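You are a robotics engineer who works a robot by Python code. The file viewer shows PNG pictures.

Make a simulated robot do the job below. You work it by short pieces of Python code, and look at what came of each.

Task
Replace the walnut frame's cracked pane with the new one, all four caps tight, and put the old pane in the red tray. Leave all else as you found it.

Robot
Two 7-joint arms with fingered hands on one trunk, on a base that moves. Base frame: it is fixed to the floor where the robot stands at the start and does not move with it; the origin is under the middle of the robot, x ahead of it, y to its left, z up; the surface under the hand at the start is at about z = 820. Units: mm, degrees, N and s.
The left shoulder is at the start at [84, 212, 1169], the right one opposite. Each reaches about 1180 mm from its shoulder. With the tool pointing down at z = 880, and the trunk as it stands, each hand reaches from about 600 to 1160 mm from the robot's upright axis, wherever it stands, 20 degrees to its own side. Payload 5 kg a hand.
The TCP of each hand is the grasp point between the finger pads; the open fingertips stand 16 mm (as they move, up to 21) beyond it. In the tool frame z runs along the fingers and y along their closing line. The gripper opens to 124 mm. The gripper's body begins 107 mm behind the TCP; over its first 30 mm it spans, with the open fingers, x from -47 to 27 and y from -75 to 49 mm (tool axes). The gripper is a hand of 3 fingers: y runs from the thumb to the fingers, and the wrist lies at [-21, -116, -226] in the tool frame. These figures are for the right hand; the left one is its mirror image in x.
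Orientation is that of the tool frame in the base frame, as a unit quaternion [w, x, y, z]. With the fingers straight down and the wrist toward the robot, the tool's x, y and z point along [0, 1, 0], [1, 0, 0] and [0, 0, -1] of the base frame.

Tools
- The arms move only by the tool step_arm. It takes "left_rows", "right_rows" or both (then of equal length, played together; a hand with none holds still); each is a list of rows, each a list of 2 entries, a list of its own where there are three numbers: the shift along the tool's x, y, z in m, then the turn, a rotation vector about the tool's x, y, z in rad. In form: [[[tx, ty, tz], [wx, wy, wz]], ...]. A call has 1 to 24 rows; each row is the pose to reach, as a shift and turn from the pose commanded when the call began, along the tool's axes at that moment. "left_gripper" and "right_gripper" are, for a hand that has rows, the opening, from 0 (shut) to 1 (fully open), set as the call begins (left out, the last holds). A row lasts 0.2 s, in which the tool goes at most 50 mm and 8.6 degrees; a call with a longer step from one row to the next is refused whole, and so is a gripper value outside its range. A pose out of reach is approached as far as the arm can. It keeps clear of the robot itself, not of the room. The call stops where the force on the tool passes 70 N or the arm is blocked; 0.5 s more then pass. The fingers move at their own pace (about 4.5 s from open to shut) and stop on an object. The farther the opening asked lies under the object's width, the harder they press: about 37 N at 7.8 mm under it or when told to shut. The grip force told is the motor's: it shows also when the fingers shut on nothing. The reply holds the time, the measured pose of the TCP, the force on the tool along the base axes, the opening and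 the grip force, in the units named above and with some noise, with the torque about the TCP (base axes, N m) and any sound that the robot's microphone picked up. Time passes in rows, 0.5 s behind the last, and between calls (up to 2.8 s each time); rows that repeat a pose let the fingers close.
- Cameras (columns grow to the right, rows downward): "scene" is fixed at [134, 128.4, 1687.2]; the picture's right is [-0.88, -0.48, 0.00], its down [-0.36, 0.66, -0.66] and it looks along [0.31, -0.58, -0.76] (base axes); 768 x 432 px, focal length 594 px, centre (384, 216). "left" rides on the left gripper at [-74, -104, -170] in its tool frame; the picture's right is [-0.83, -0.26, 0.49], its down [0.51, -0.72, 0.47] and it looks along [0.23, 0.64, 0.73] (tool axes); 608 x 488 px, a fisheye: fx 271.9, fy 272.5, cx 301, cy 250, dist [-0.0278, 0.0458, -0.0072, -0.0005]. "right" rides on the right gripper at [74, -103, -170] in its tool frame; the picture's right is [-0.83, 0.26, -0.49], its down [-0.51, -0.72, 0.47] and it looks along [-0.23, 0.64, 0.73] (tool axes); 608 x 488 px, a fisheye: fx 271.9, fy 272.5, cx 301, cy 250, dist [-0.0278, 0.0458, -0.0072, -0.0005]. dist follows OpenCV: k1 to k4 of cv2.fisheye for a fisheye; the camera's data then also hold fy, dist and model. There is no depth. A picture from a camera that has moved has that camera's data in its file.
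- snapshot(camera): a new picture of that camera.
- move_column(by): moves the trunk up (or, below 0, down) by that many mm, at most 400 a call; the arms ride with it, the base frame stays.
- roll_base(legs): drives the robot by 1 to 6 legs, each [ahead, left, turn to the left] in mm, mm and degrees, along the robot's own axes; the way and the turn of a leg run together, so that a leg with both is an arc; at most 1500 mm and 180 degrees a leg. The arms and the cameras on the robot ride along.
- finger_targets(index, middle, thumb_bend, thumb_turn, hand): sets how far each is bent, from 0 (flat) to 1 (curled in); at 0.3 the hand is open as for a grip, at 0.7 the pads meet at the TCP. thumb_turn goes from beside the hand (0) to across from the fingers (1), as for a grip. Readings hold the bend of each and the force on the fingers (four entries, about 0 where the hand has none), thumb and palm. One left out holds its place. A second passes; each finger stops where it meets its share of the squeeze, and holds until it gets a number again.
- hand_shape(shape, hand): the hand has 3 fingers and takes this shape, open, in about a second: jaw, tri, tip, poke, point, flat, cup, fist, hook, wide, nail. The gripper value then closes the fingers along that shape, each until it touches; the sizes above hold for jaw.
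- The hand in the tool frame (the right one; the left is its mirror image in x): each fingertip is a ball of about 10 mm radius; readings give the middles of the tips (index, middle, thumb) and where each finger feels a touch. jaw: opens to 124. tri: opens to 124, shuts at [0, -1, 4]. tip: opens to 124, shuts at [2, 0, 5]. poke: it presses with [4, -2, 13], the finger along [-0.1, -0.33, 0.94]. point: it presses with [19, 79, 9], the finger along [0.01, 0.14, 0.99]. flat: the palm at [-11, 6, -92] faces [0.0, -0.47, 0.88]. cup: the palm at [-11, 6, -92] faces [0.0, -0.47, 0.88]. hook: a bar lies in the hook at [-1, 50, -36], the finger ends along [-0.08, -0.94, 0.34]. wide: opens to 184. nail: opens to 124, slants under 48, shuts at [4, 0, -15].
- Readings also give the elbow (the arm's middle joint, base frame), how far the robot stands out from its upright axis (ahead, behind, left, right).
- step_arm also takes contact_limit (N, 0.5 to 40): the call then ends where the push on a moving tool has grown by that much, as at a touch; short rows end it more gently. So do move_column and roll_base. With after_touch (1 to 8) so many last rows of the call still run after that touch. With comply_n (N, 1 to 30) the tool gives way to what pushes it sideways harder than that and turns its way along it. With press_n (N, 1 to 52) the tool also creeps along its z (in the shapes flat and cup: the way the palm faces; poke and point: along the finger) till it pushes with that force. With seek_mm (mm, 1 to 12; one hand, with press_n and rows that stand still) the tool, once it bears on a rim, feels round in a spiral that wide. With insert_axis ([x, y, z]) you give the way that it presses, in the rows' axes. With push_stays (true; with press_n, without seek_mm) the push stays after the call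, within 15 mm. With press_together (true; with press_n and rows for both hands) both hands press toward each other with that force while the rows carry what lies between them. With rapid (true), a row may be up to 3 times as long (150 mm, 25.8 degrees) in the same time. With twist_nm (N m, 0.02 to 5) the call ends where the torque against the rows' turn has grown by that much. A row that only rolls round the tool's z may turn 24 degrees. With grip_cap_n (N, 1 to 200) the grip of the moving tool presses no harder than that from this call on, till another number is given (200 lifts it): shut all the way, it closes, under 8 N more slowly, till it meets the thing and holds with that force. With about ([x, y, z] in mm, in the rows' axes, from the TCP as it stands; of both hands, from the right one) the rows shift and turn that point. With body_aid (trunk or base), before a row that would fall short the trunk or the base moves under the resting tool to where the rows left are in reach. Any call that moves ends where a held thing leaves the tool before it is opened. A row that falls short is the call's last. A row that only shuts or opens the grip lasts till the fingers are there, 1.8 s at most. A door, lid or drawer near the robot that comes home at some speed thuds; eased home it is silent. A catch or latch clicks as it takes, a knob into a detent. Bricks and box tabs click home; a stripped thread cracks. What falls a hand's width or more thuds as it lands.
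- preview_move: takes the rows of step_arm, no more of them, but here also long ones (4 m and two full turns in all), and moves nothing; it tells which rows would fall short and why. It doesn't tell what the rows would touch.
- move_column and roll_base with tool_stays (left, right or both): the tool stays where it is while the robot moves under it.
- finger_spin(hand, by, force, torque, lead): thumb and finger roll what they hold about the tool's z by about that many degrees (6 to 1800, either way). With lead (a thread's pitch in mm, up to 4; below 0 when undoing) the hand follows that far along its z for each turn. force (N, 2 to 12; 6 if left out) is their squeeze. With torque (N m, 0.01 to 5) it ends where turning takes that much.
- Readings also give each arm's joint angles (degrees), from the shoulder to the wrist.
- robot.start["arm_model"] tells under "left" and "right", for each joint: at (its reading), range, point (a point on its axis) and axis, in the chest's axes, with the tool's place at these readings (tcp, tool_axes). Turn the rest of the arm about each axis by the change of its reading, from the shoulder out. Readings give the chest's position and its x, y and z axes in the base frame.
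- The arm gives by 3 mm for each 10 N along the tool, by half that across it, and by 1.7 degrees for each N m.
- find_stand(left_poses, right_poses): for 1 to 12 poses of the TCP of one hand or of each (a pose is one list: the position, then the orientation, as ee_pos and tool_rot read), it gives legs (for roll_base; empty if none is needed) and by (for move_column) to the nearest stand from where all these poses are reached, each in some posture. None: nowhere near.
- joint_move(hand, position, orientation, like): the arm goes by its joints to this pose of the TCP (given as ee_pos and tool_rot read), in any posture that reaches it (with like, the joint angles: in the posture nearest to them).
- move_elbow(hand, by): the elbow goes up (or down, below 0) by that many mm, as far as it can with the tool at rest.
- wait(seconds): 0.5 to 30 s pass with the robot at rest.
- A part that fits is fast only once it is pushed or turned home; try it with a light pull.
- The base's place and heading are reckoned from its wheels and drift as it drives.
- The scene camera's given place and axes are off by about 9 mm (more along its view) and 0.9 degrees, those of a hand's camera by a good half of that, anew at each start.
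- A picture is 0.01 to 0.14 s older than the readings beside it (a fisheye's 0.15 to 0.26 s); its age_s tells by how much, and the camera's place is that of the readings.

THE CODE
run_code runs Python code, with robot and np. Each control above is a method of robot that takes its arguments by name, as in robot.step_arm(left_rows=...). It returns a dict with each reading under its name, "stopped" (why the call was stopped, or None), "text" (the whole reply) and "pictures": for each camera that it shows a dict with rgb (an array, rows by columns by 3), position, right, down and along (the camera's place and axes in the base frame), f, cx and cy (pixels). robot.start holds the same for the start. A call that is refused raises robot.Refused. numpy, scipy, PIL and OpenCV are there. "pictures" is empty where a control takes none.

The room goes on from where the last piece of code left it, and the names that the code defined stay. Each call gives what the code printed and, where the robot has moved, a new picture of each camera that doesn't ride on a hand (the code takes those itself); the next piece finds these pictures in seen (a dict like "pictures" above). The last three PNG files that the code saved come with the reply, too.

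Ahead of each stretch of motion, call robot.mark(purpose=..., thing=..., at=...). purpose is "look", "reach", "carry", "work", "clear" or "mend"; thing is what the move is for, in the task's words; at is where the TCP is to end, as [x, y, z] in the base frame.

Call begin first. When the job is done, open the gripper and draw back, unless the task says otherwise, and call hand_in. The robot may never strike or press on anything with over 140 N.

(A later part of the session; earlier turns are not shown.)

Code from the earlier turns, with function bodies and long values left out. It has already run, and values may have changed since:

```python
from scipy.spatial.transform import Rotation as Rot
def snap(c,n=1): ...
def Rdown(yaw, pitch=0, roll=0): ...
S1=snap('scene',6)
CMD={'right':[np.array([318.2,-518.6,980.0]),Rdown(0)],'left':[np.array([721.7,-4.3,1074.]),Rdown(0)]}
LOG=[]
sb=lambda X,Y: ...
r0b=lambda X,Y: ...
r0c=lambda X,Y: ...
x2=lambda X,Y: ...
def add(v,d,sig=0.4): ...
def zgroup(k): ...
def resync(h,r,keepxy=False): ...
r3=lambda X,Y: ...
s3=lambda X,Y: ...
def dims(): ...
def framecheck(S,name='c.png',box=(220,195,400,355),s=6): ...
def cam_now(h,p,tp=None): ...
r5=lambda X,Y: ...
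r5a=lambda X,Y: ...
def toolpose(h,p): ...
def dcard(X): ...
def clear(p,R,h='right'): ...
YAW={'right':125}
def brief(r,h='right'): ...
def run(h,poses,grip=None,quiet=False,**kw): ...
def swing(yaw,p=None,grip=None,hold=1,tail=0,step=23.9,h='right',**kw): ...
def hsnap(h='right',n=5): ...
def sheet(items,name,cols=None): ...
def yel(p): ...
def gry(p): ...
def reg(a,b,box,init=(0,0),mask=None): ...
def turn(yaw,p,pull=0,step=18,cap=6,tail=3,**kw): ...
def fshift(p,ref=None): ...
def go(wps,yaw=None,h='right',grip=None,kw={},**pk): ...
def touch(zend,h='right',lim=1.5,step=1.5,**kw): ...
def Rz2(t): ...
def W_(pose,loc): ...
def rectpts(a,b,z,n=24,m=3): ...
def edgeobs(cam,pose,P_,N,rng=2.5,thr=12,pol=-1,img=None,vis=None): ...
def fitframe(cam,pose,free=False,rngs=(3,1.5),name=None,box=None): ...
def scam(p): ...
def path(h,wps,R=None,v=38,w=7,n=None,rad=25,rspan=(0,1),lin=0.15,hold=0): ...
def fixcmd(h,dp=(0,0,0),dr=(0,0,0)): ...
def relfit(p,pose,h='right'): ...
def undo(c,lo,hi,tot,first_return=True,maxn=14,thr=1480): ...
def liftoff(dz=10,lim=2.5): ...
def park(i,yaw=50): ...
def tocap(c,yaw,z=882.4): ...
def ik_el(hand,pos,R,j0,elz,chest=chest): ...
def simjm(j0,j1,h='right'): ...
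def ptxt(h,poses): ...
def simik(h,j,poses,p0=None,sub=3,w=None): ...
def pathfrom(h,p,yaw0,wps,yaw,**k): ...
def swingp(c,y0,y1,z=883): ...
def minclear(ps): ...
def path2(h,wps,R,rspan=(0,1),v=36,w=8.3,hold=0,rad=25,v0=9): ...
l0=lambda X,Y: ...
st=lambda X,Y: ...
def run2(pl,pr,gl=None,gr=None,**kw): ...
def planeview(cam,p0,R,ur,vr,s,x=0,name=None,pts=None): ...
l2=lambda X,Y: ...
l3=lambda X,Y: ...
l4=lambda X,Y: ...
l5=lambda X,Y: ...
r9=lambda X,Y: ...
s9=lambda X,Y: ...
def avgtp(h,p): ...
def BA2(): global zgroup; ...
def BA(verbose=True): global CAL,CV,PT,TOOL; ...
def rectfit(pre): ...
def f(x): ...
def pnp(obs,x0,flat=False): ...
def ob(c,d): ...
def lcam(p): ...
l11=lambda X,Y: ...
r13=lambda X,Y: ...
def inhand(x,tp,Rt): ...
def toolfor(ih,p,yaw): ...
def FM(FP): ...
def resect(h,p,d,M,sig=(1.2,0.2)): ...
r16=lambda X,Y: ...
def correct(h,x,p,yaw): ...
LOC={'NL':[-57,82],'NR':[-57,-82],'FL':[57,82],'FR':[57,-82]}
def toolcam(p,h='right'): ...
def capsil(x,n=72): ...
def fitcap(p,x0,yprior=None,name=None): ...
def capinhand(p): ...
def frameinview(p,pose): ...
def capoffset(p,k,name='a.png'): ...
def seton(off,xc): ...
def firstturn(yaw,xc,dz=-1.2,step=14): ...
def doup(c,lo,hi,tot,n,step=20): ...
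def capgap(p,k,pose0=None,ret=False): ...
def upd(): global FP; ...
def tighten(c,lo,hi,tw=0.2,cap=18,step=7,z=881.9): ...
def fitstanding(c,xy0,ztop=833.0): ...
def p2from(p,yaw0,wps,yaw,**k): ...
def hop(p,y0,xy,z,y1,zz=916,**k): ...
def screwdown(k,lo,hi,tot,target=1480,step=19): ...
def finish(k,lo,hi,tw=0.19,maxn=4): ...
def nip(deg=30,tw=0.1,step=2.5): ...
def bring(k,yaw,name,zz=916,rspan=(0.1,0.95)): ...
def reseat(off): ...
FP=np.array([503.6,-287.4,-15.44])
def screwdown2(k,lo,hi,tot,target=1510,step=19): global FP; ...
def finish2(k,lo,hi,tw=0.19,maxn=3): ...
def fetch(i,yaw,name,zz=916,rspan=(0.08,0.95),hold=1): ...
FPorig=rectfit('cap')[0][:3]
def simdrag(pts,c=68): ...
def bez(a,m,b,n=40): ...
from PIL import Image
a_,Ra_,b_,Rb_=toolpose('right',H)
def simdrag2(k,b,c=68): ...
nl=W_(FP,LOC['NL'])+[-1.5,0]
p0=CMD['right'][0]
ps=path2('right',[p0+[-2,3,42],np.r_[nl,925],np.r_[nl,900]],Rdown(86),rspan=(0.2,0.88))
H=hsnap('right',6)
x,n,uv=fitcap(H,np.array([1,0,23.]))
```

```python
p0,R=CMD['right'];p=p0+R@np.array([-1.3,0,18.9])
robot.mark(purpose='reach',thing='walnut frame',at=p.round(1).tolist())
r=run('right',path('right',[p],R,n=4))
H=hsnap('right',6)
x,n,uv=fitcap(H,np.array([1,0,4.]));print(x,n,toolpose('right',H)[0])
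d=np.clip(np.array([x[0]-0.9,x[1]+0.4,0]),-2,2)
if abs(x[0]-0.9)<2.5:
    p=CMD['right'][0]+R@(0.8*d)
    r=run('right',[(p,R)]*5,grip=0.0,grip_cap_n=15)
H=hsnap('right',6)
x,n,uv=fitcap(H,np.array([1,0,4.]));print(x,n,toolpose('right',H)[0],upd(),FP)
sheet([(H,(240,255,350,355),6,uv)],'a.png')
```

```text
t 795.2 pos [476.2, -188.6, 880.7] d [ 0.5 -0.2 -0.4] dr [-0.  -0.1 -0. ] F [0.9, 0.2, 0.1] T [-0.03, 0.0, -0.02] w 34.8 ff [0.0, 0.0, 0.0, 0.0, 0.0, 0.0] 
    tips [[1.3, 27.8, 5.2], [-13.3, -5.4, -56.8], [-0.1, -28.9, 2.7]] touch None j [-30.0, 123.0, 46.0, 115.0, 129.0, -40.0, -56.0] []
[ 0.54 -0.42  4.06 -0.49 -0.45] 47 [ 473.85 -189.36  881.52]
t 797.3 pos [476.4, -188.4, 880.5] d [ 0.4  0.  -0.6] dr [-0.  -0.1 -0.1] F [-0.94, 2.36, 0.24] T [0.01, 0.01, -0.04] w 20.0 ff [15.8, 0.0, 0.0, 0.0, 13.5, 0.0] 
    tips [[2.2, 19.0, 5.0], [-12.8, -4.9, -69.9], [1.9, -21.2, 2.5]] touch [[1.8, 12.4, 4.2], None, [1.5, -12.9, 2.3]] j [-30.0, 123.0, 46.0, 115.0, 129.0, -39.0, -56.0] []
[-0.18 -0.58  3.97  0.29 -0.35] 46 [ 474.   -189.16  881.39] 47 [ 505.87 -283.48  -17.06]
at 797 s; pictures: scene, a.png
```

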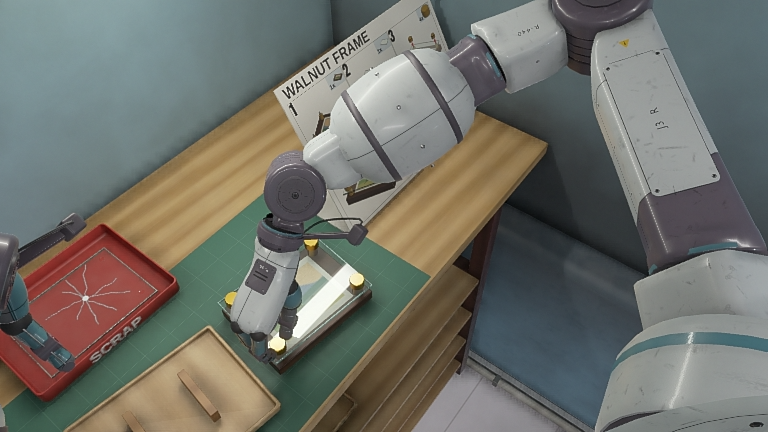

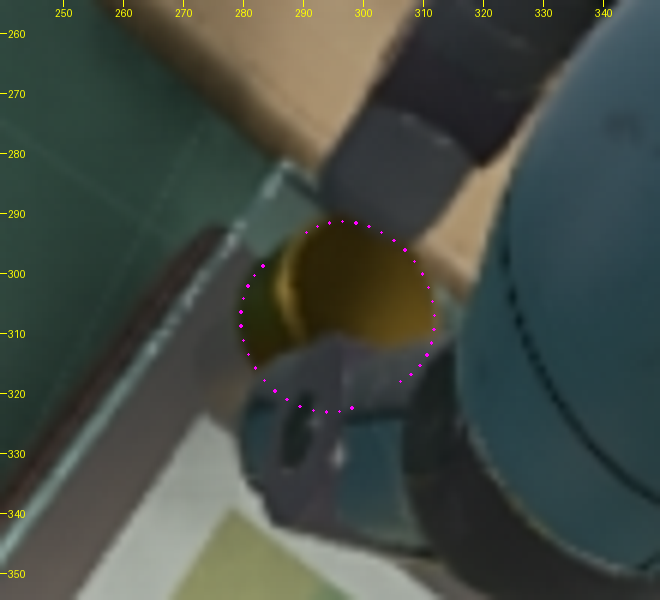

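```python
p0=CMD['right'][0].copy();p1=p0+np.array([-2.5,-49,0])
ps=path('right',[p0+[0.6,-6,0],p1],Rdown(90),n=10)
print(ptxt('right',ps))
robot.mark(purpose='work',thing='walnut frame',at=p1.round(1).tolist())
r=run('right',ps,contact_limit=18);YAW['right']=90
H=hsnap('right',5);print(upd(),FP,FPorig)
x,n,uv=fitcap(H,np.array([1,0,4.]));print(x,n,toolpose('right',H)[0])
sheet([(H,(240,255,340,345),6,uv)],'a.png')
Image.fromarray(H['rgb']).resize((1216,976),Image.LANCZOS).save('h.png')
```

```text
every row is in reach
t 800.1 pos [473.2, -235.5, 881.2] d [-0.3  1.9  0.1] dr [ 0.3 -0.2 -0.1] F [-0.9, 5.7, -0.3] T [0.06, 0.03, -0.02] w 20.1 ff [16.9, 0.0, 0.1, 0.0, 12.0, 0.0] 
    tips [[1.8, 20.1, 4.8], [-11.5, -2.6, -71.1], [0.9, -19.1, 3.0]] touch [[2.6, 13.5, 5.3], None, [0.7, -10.9, 2.8]] j [-31.0, 118.0, 48.0, 112.0, 131.0, -46.0, -65.0] []
9 [ 505.87 -283.48  -17.06] [ 513.97 -329.38   -9.36]
[ 0.03  0.54  3.82 -0.33 -0.42] 48 [ 472.36 -236.55  880.94]
at 800 s; pictures: scene, a.png, h.png
```

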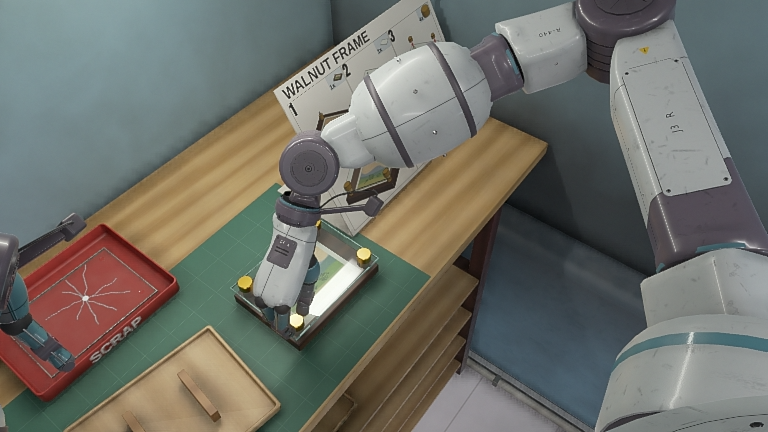

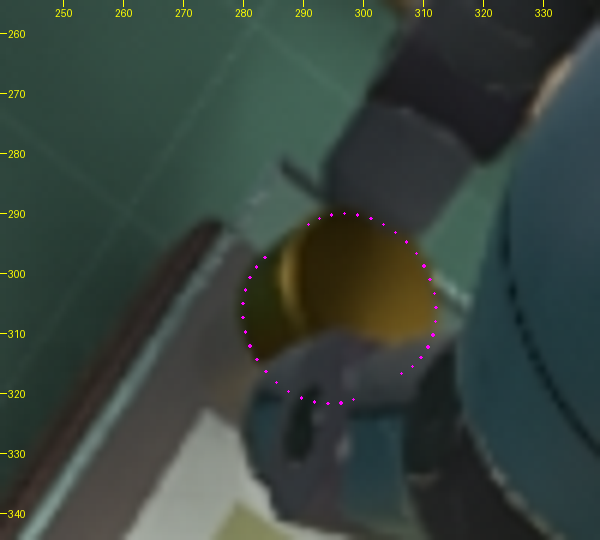

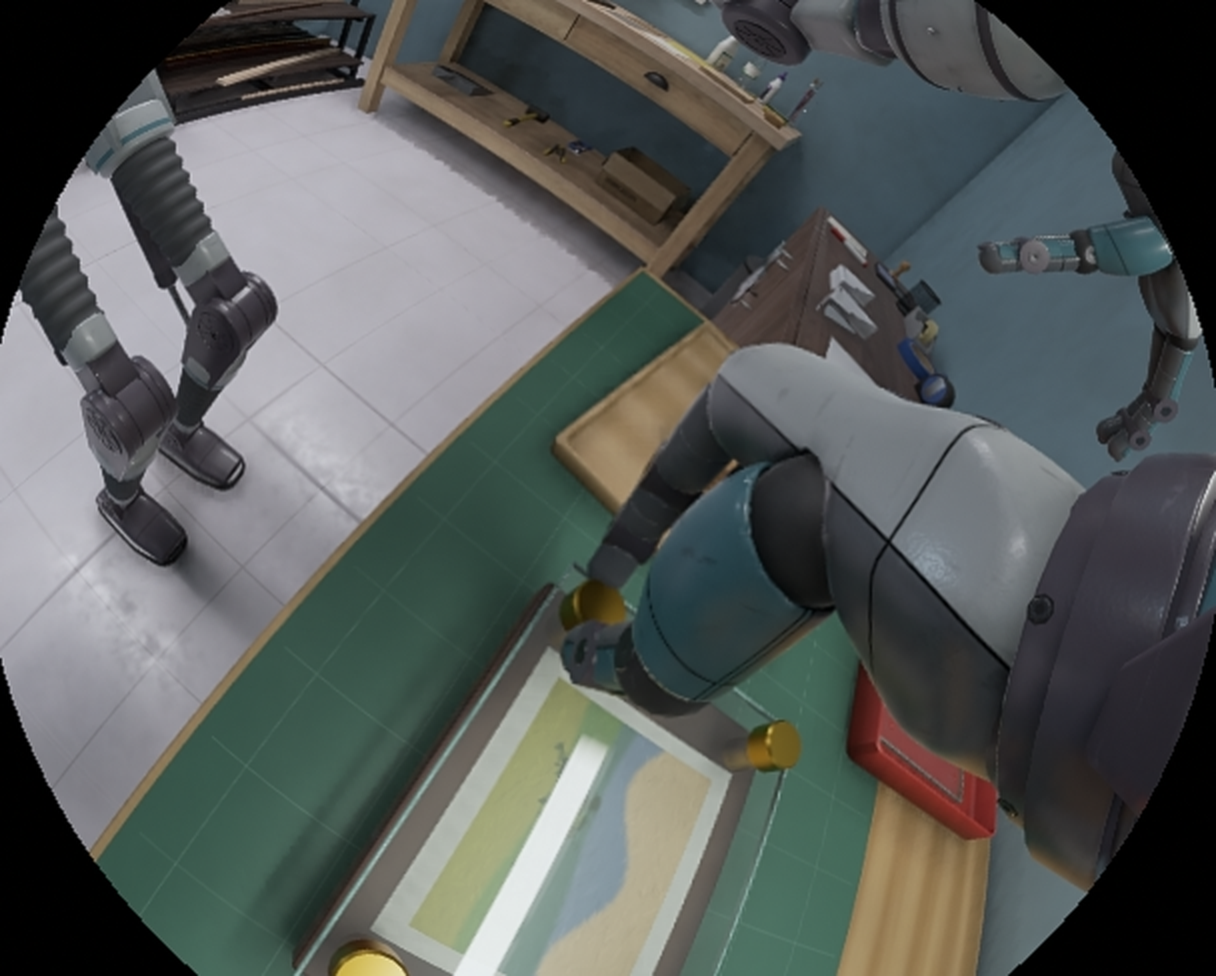

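```python
FP=np.array([515.5,-326,-9.5]);print(upd(),FP,FPorig)
p0,R=CMD['right'];p1=p0+np.array([0.5,2.2,0])
ps=[(p1,Rot.from_euler('z',-2.5*i,degrees=True).as_matrix()@R) for i in range(1,11)]
robot.mark(purpose='work',thing='near left cap',at=p1.round(1).tolist())
r=run('right',ps,twist_nm=0.13,grip_cap_n=18)
H=hsnap('right',5);a_,Ra_,b_,Rb_=toolpose('right',H)
if r['stopped']:
    CMD['right']=[(a_+b_)/2,Rot.from_matrix([Ra_,Rb_]).mean().as_matrix()]
YAW['right']=np.degrees(np.arctan2(Ra_[1,1],Ra_[0,1]));print(CMD['right'],YAW,upd(),FP)
sheet([(H,(240,255,340,345),6,None)],'a.png')
```

```text
25 [ 513.59 -326.28  -10.8 ] [ 513.97 -329.38   -9.36]
t 802.0 pos [474.6, -234.0, 880.2] d [ 0.6  1.2 -0.9] dr [ 0.2  0.1 10.5] F [0.9, 0.4, 0.7] T [-0.02, -0.02, 0.14] w 18.4 ff [19.3, 0.0, 0.1, 0.1, 18.9, 0.0] 
    tips [[2.9, 17.0, 4.5], [-11.5, -2.6, -71.1], [-3.2, -21.1, 3.1]] touch [[1.7, 10.7, 5.2], None, [-1.2, -12.8, 3.1]] j [-26.0, 117.0, 42.0, 117.0, 124.0, -37.0, -47.0] ['stopped in row 8 (right hand): the torque grew by the amount asked; the commanded pose is now the measured one']
[array([ 473.51, -234.27,  880.62]), array([[-0.97,  0.25, -0.  ],
       [ 0.25,  0.97,  0.  ],
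       [ 0.  ,  0.  , -1.  ]])] {'right': np.float64(75.50858349733825), 'left': -8} 24 [ 513.59 -326.28  -10.8 ]
at 802 s; pictures: scene, a.png
```

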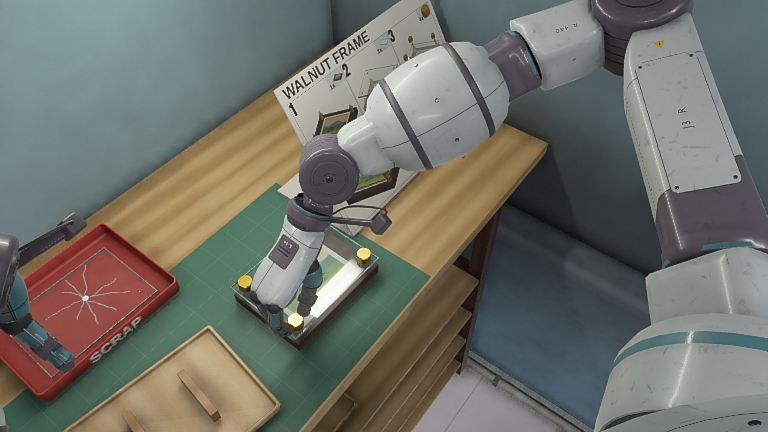

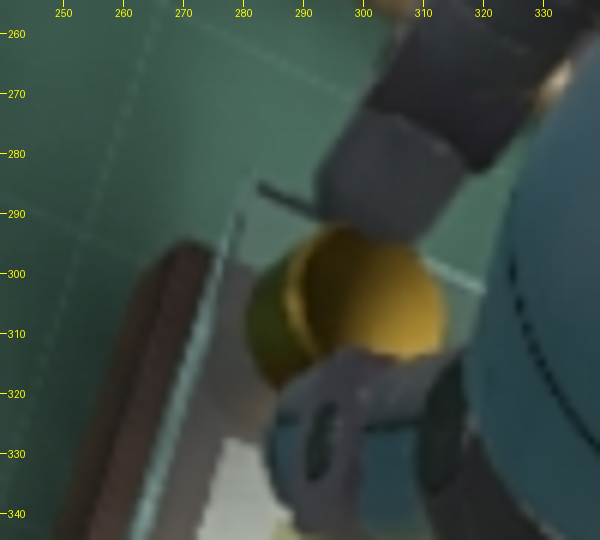

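```python
p0=CMD['right'][0].copy();pe=np.array([380,-340,1000.])
ps=path2('right',[p0+[0,0,65],pe],Rdown(30),rspan=(0.22,1),hold=3,v0=4)
tx=ptxt('right',ps);print(len(ps),tx,min(clear(*x)[1] for x in ps))
if 'every row' in tx:
    robot.mark(purpose='clear',thing='walnut frame',at=pe.tolist())
    r=run('right',ps,grip=0.33);YAW['right']=30
    print(upd(),FP,FPorig)
    S=snap('scene',8);H=hsnap('right',8);Lh=snap('left',8)
    Image.fromarray(S['rgb']).resize((1536,864),Image.LANCZOS).save('s.png')
    Image.fromarray(H['rgb']).resize((1216,976),Image.LANCZOS).save('h.png')
    Image.fromarray(Lh['rgb']).resize((1216,976),Image.LANCZOS).save('l.png')
```

```text
13 every row is in reach 150
t 806.0 pos [378.9, -338.3, 1001.8] d [-1.1  1.7  1.8] dr [-0.2 -0.1 -0.4] F [-0.3, 0.6, 0.0] T [-0.01, 0.01, 0.01] w 41.1 ff [0.0, 0.0, 0.0, 0.1, 0.0, 0.1] 
    tips [[1.1, 30.7, 5.4], [-12.6, -5.0, -57.3], [0.4, -32.3, 3.2]] touch None j [12.0, 83.0, 32.0, 137.0, 85.0, -68.0, 16.0] []
63 [ 515.04 -326.83  -11.16] [ 513.97 -329.38   -9.36]
at 806 s; pictures: scene, s.png, h.png, l.png
```

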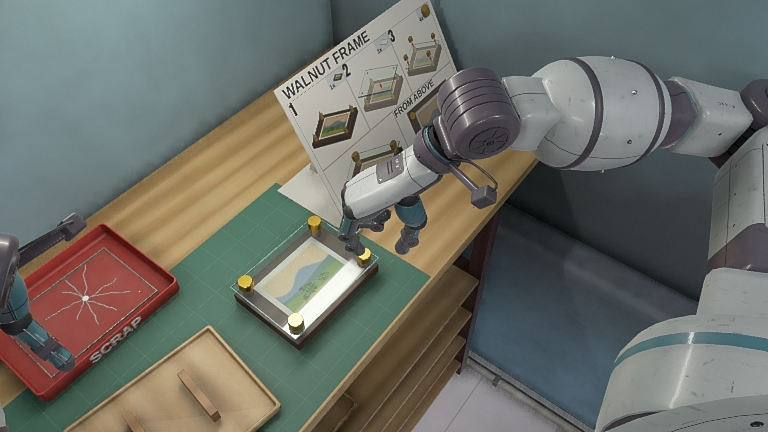

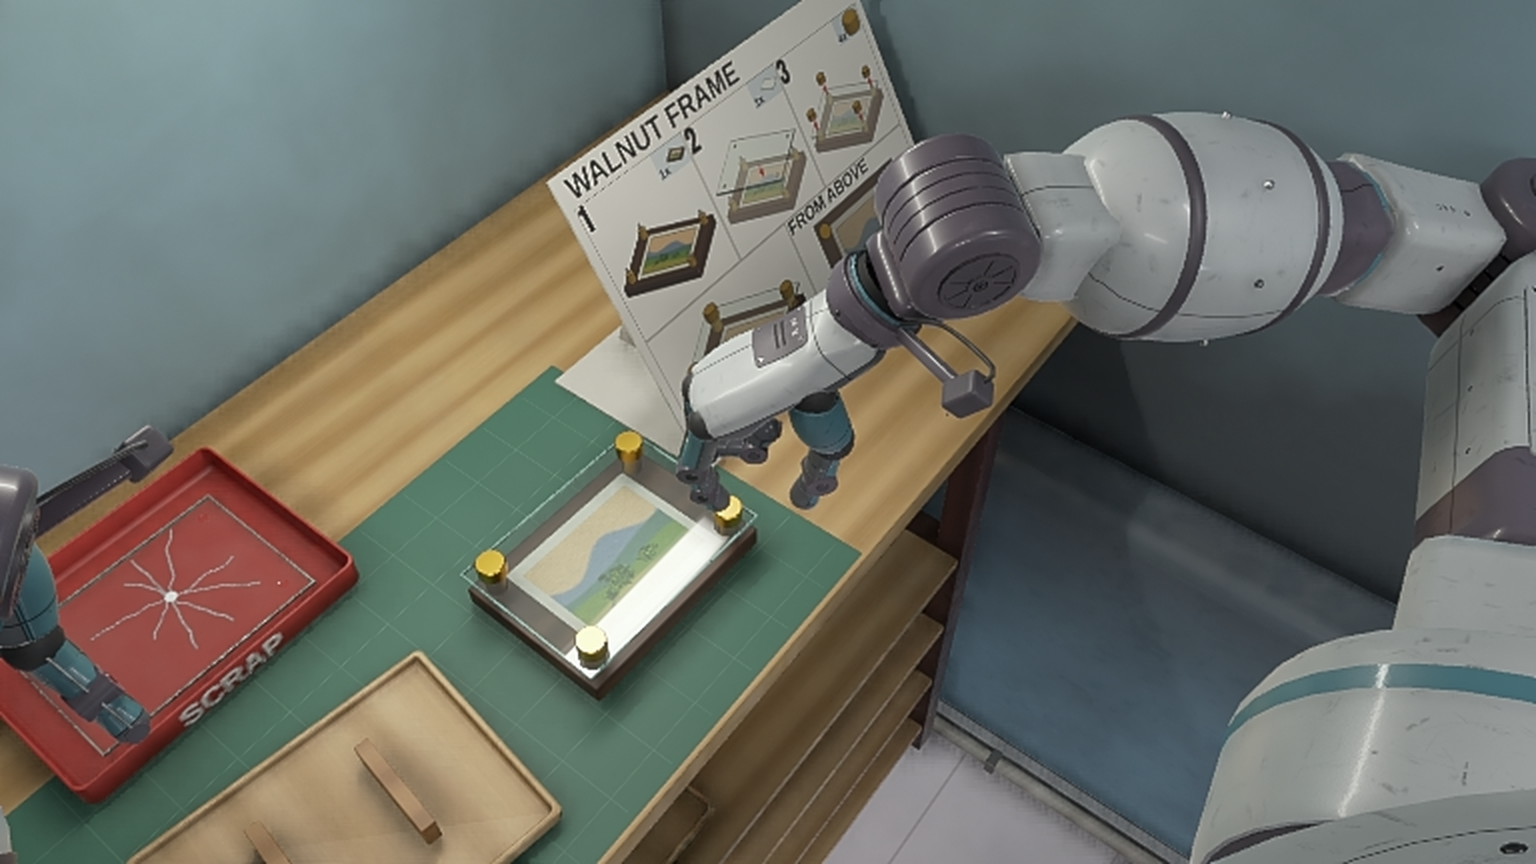

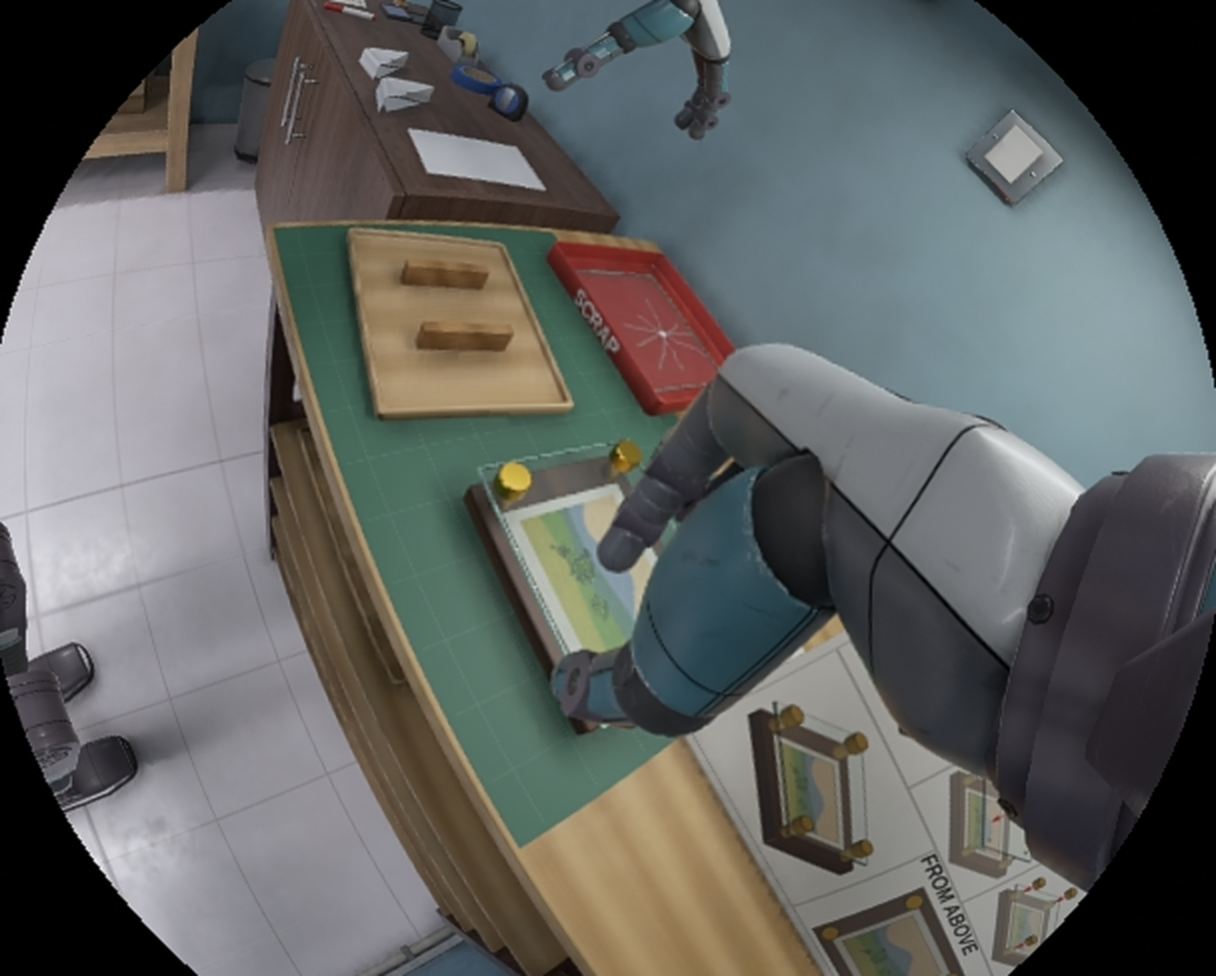

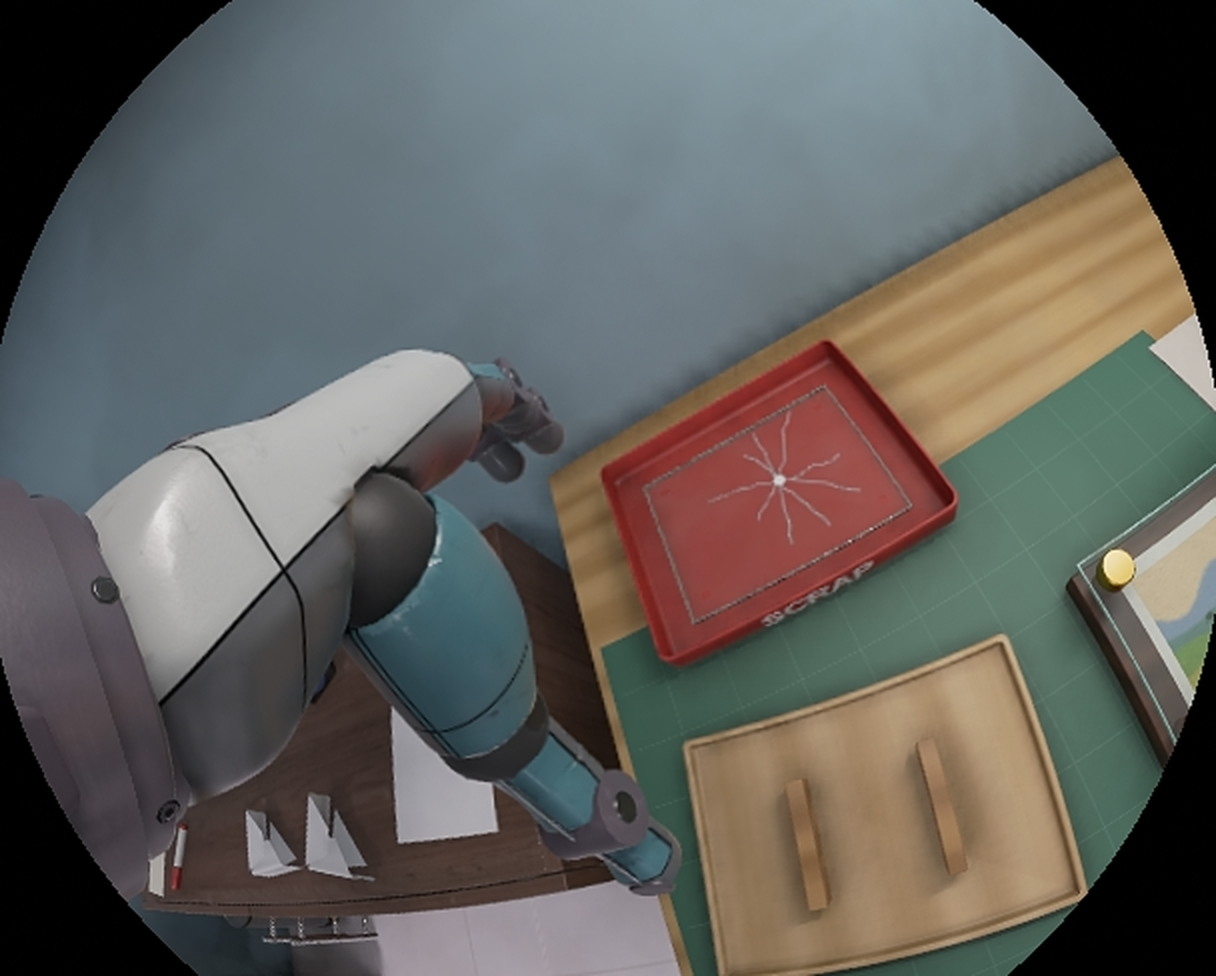

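```python
for nme,b in [('card',(290,70,360,150)),('red tray',(120,225,182,275)),('wood tray',(190,320,285,415))]:
    print(nme,reg(gry(S1),gry(S),b))
sheet([(S1,(225,205,390,355),5,None),(S,(225,205,390,355),5,None)],'a.png')
```

```text
card [-0.01  0.01]
red tray [-0.03  0.03]
wood tray [-0.02 -0.07]
at 806 s; pictures: a.png
```

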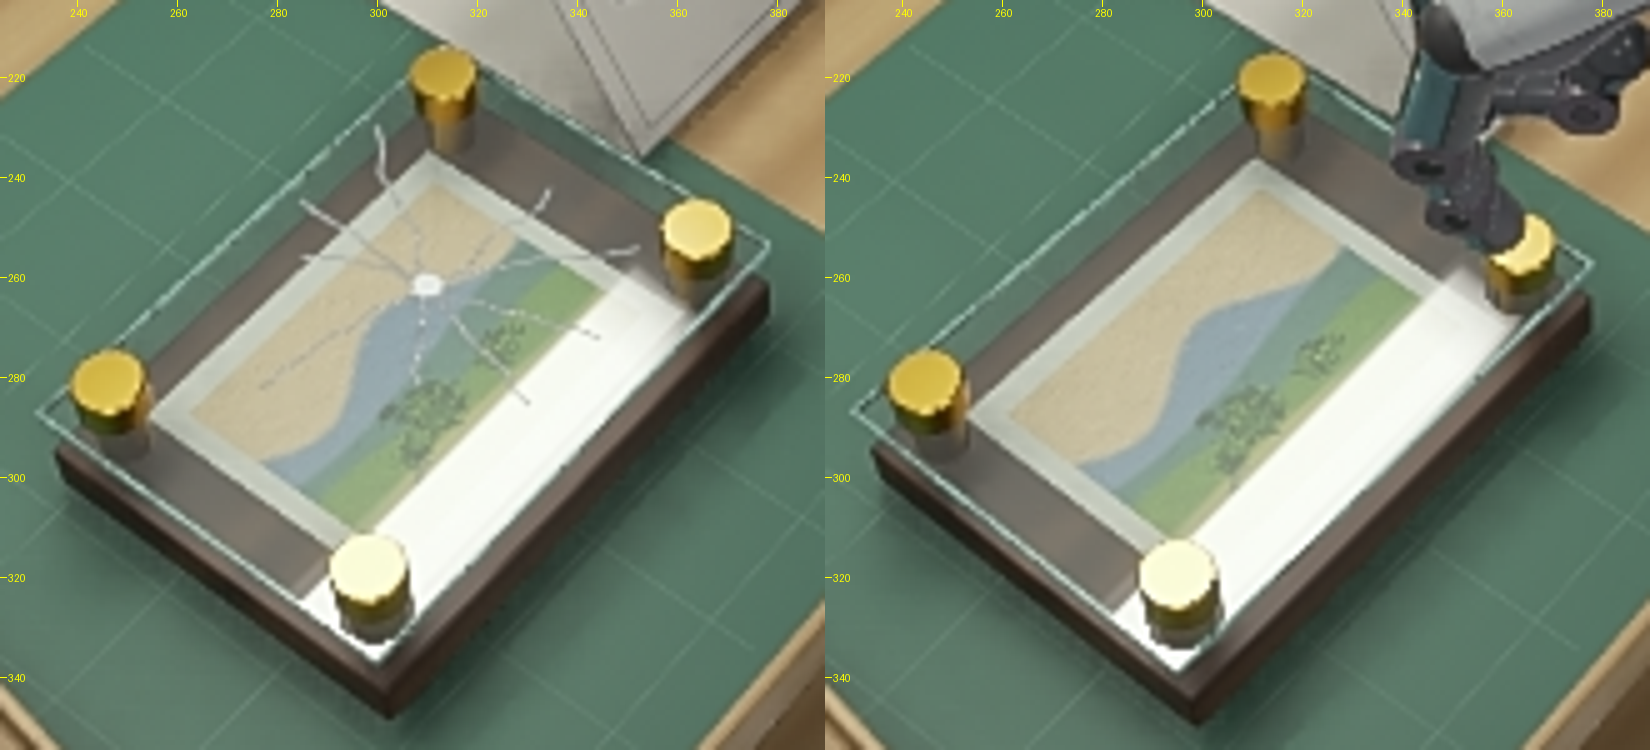

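Request:
hand_in()

```text
Handed in.
```

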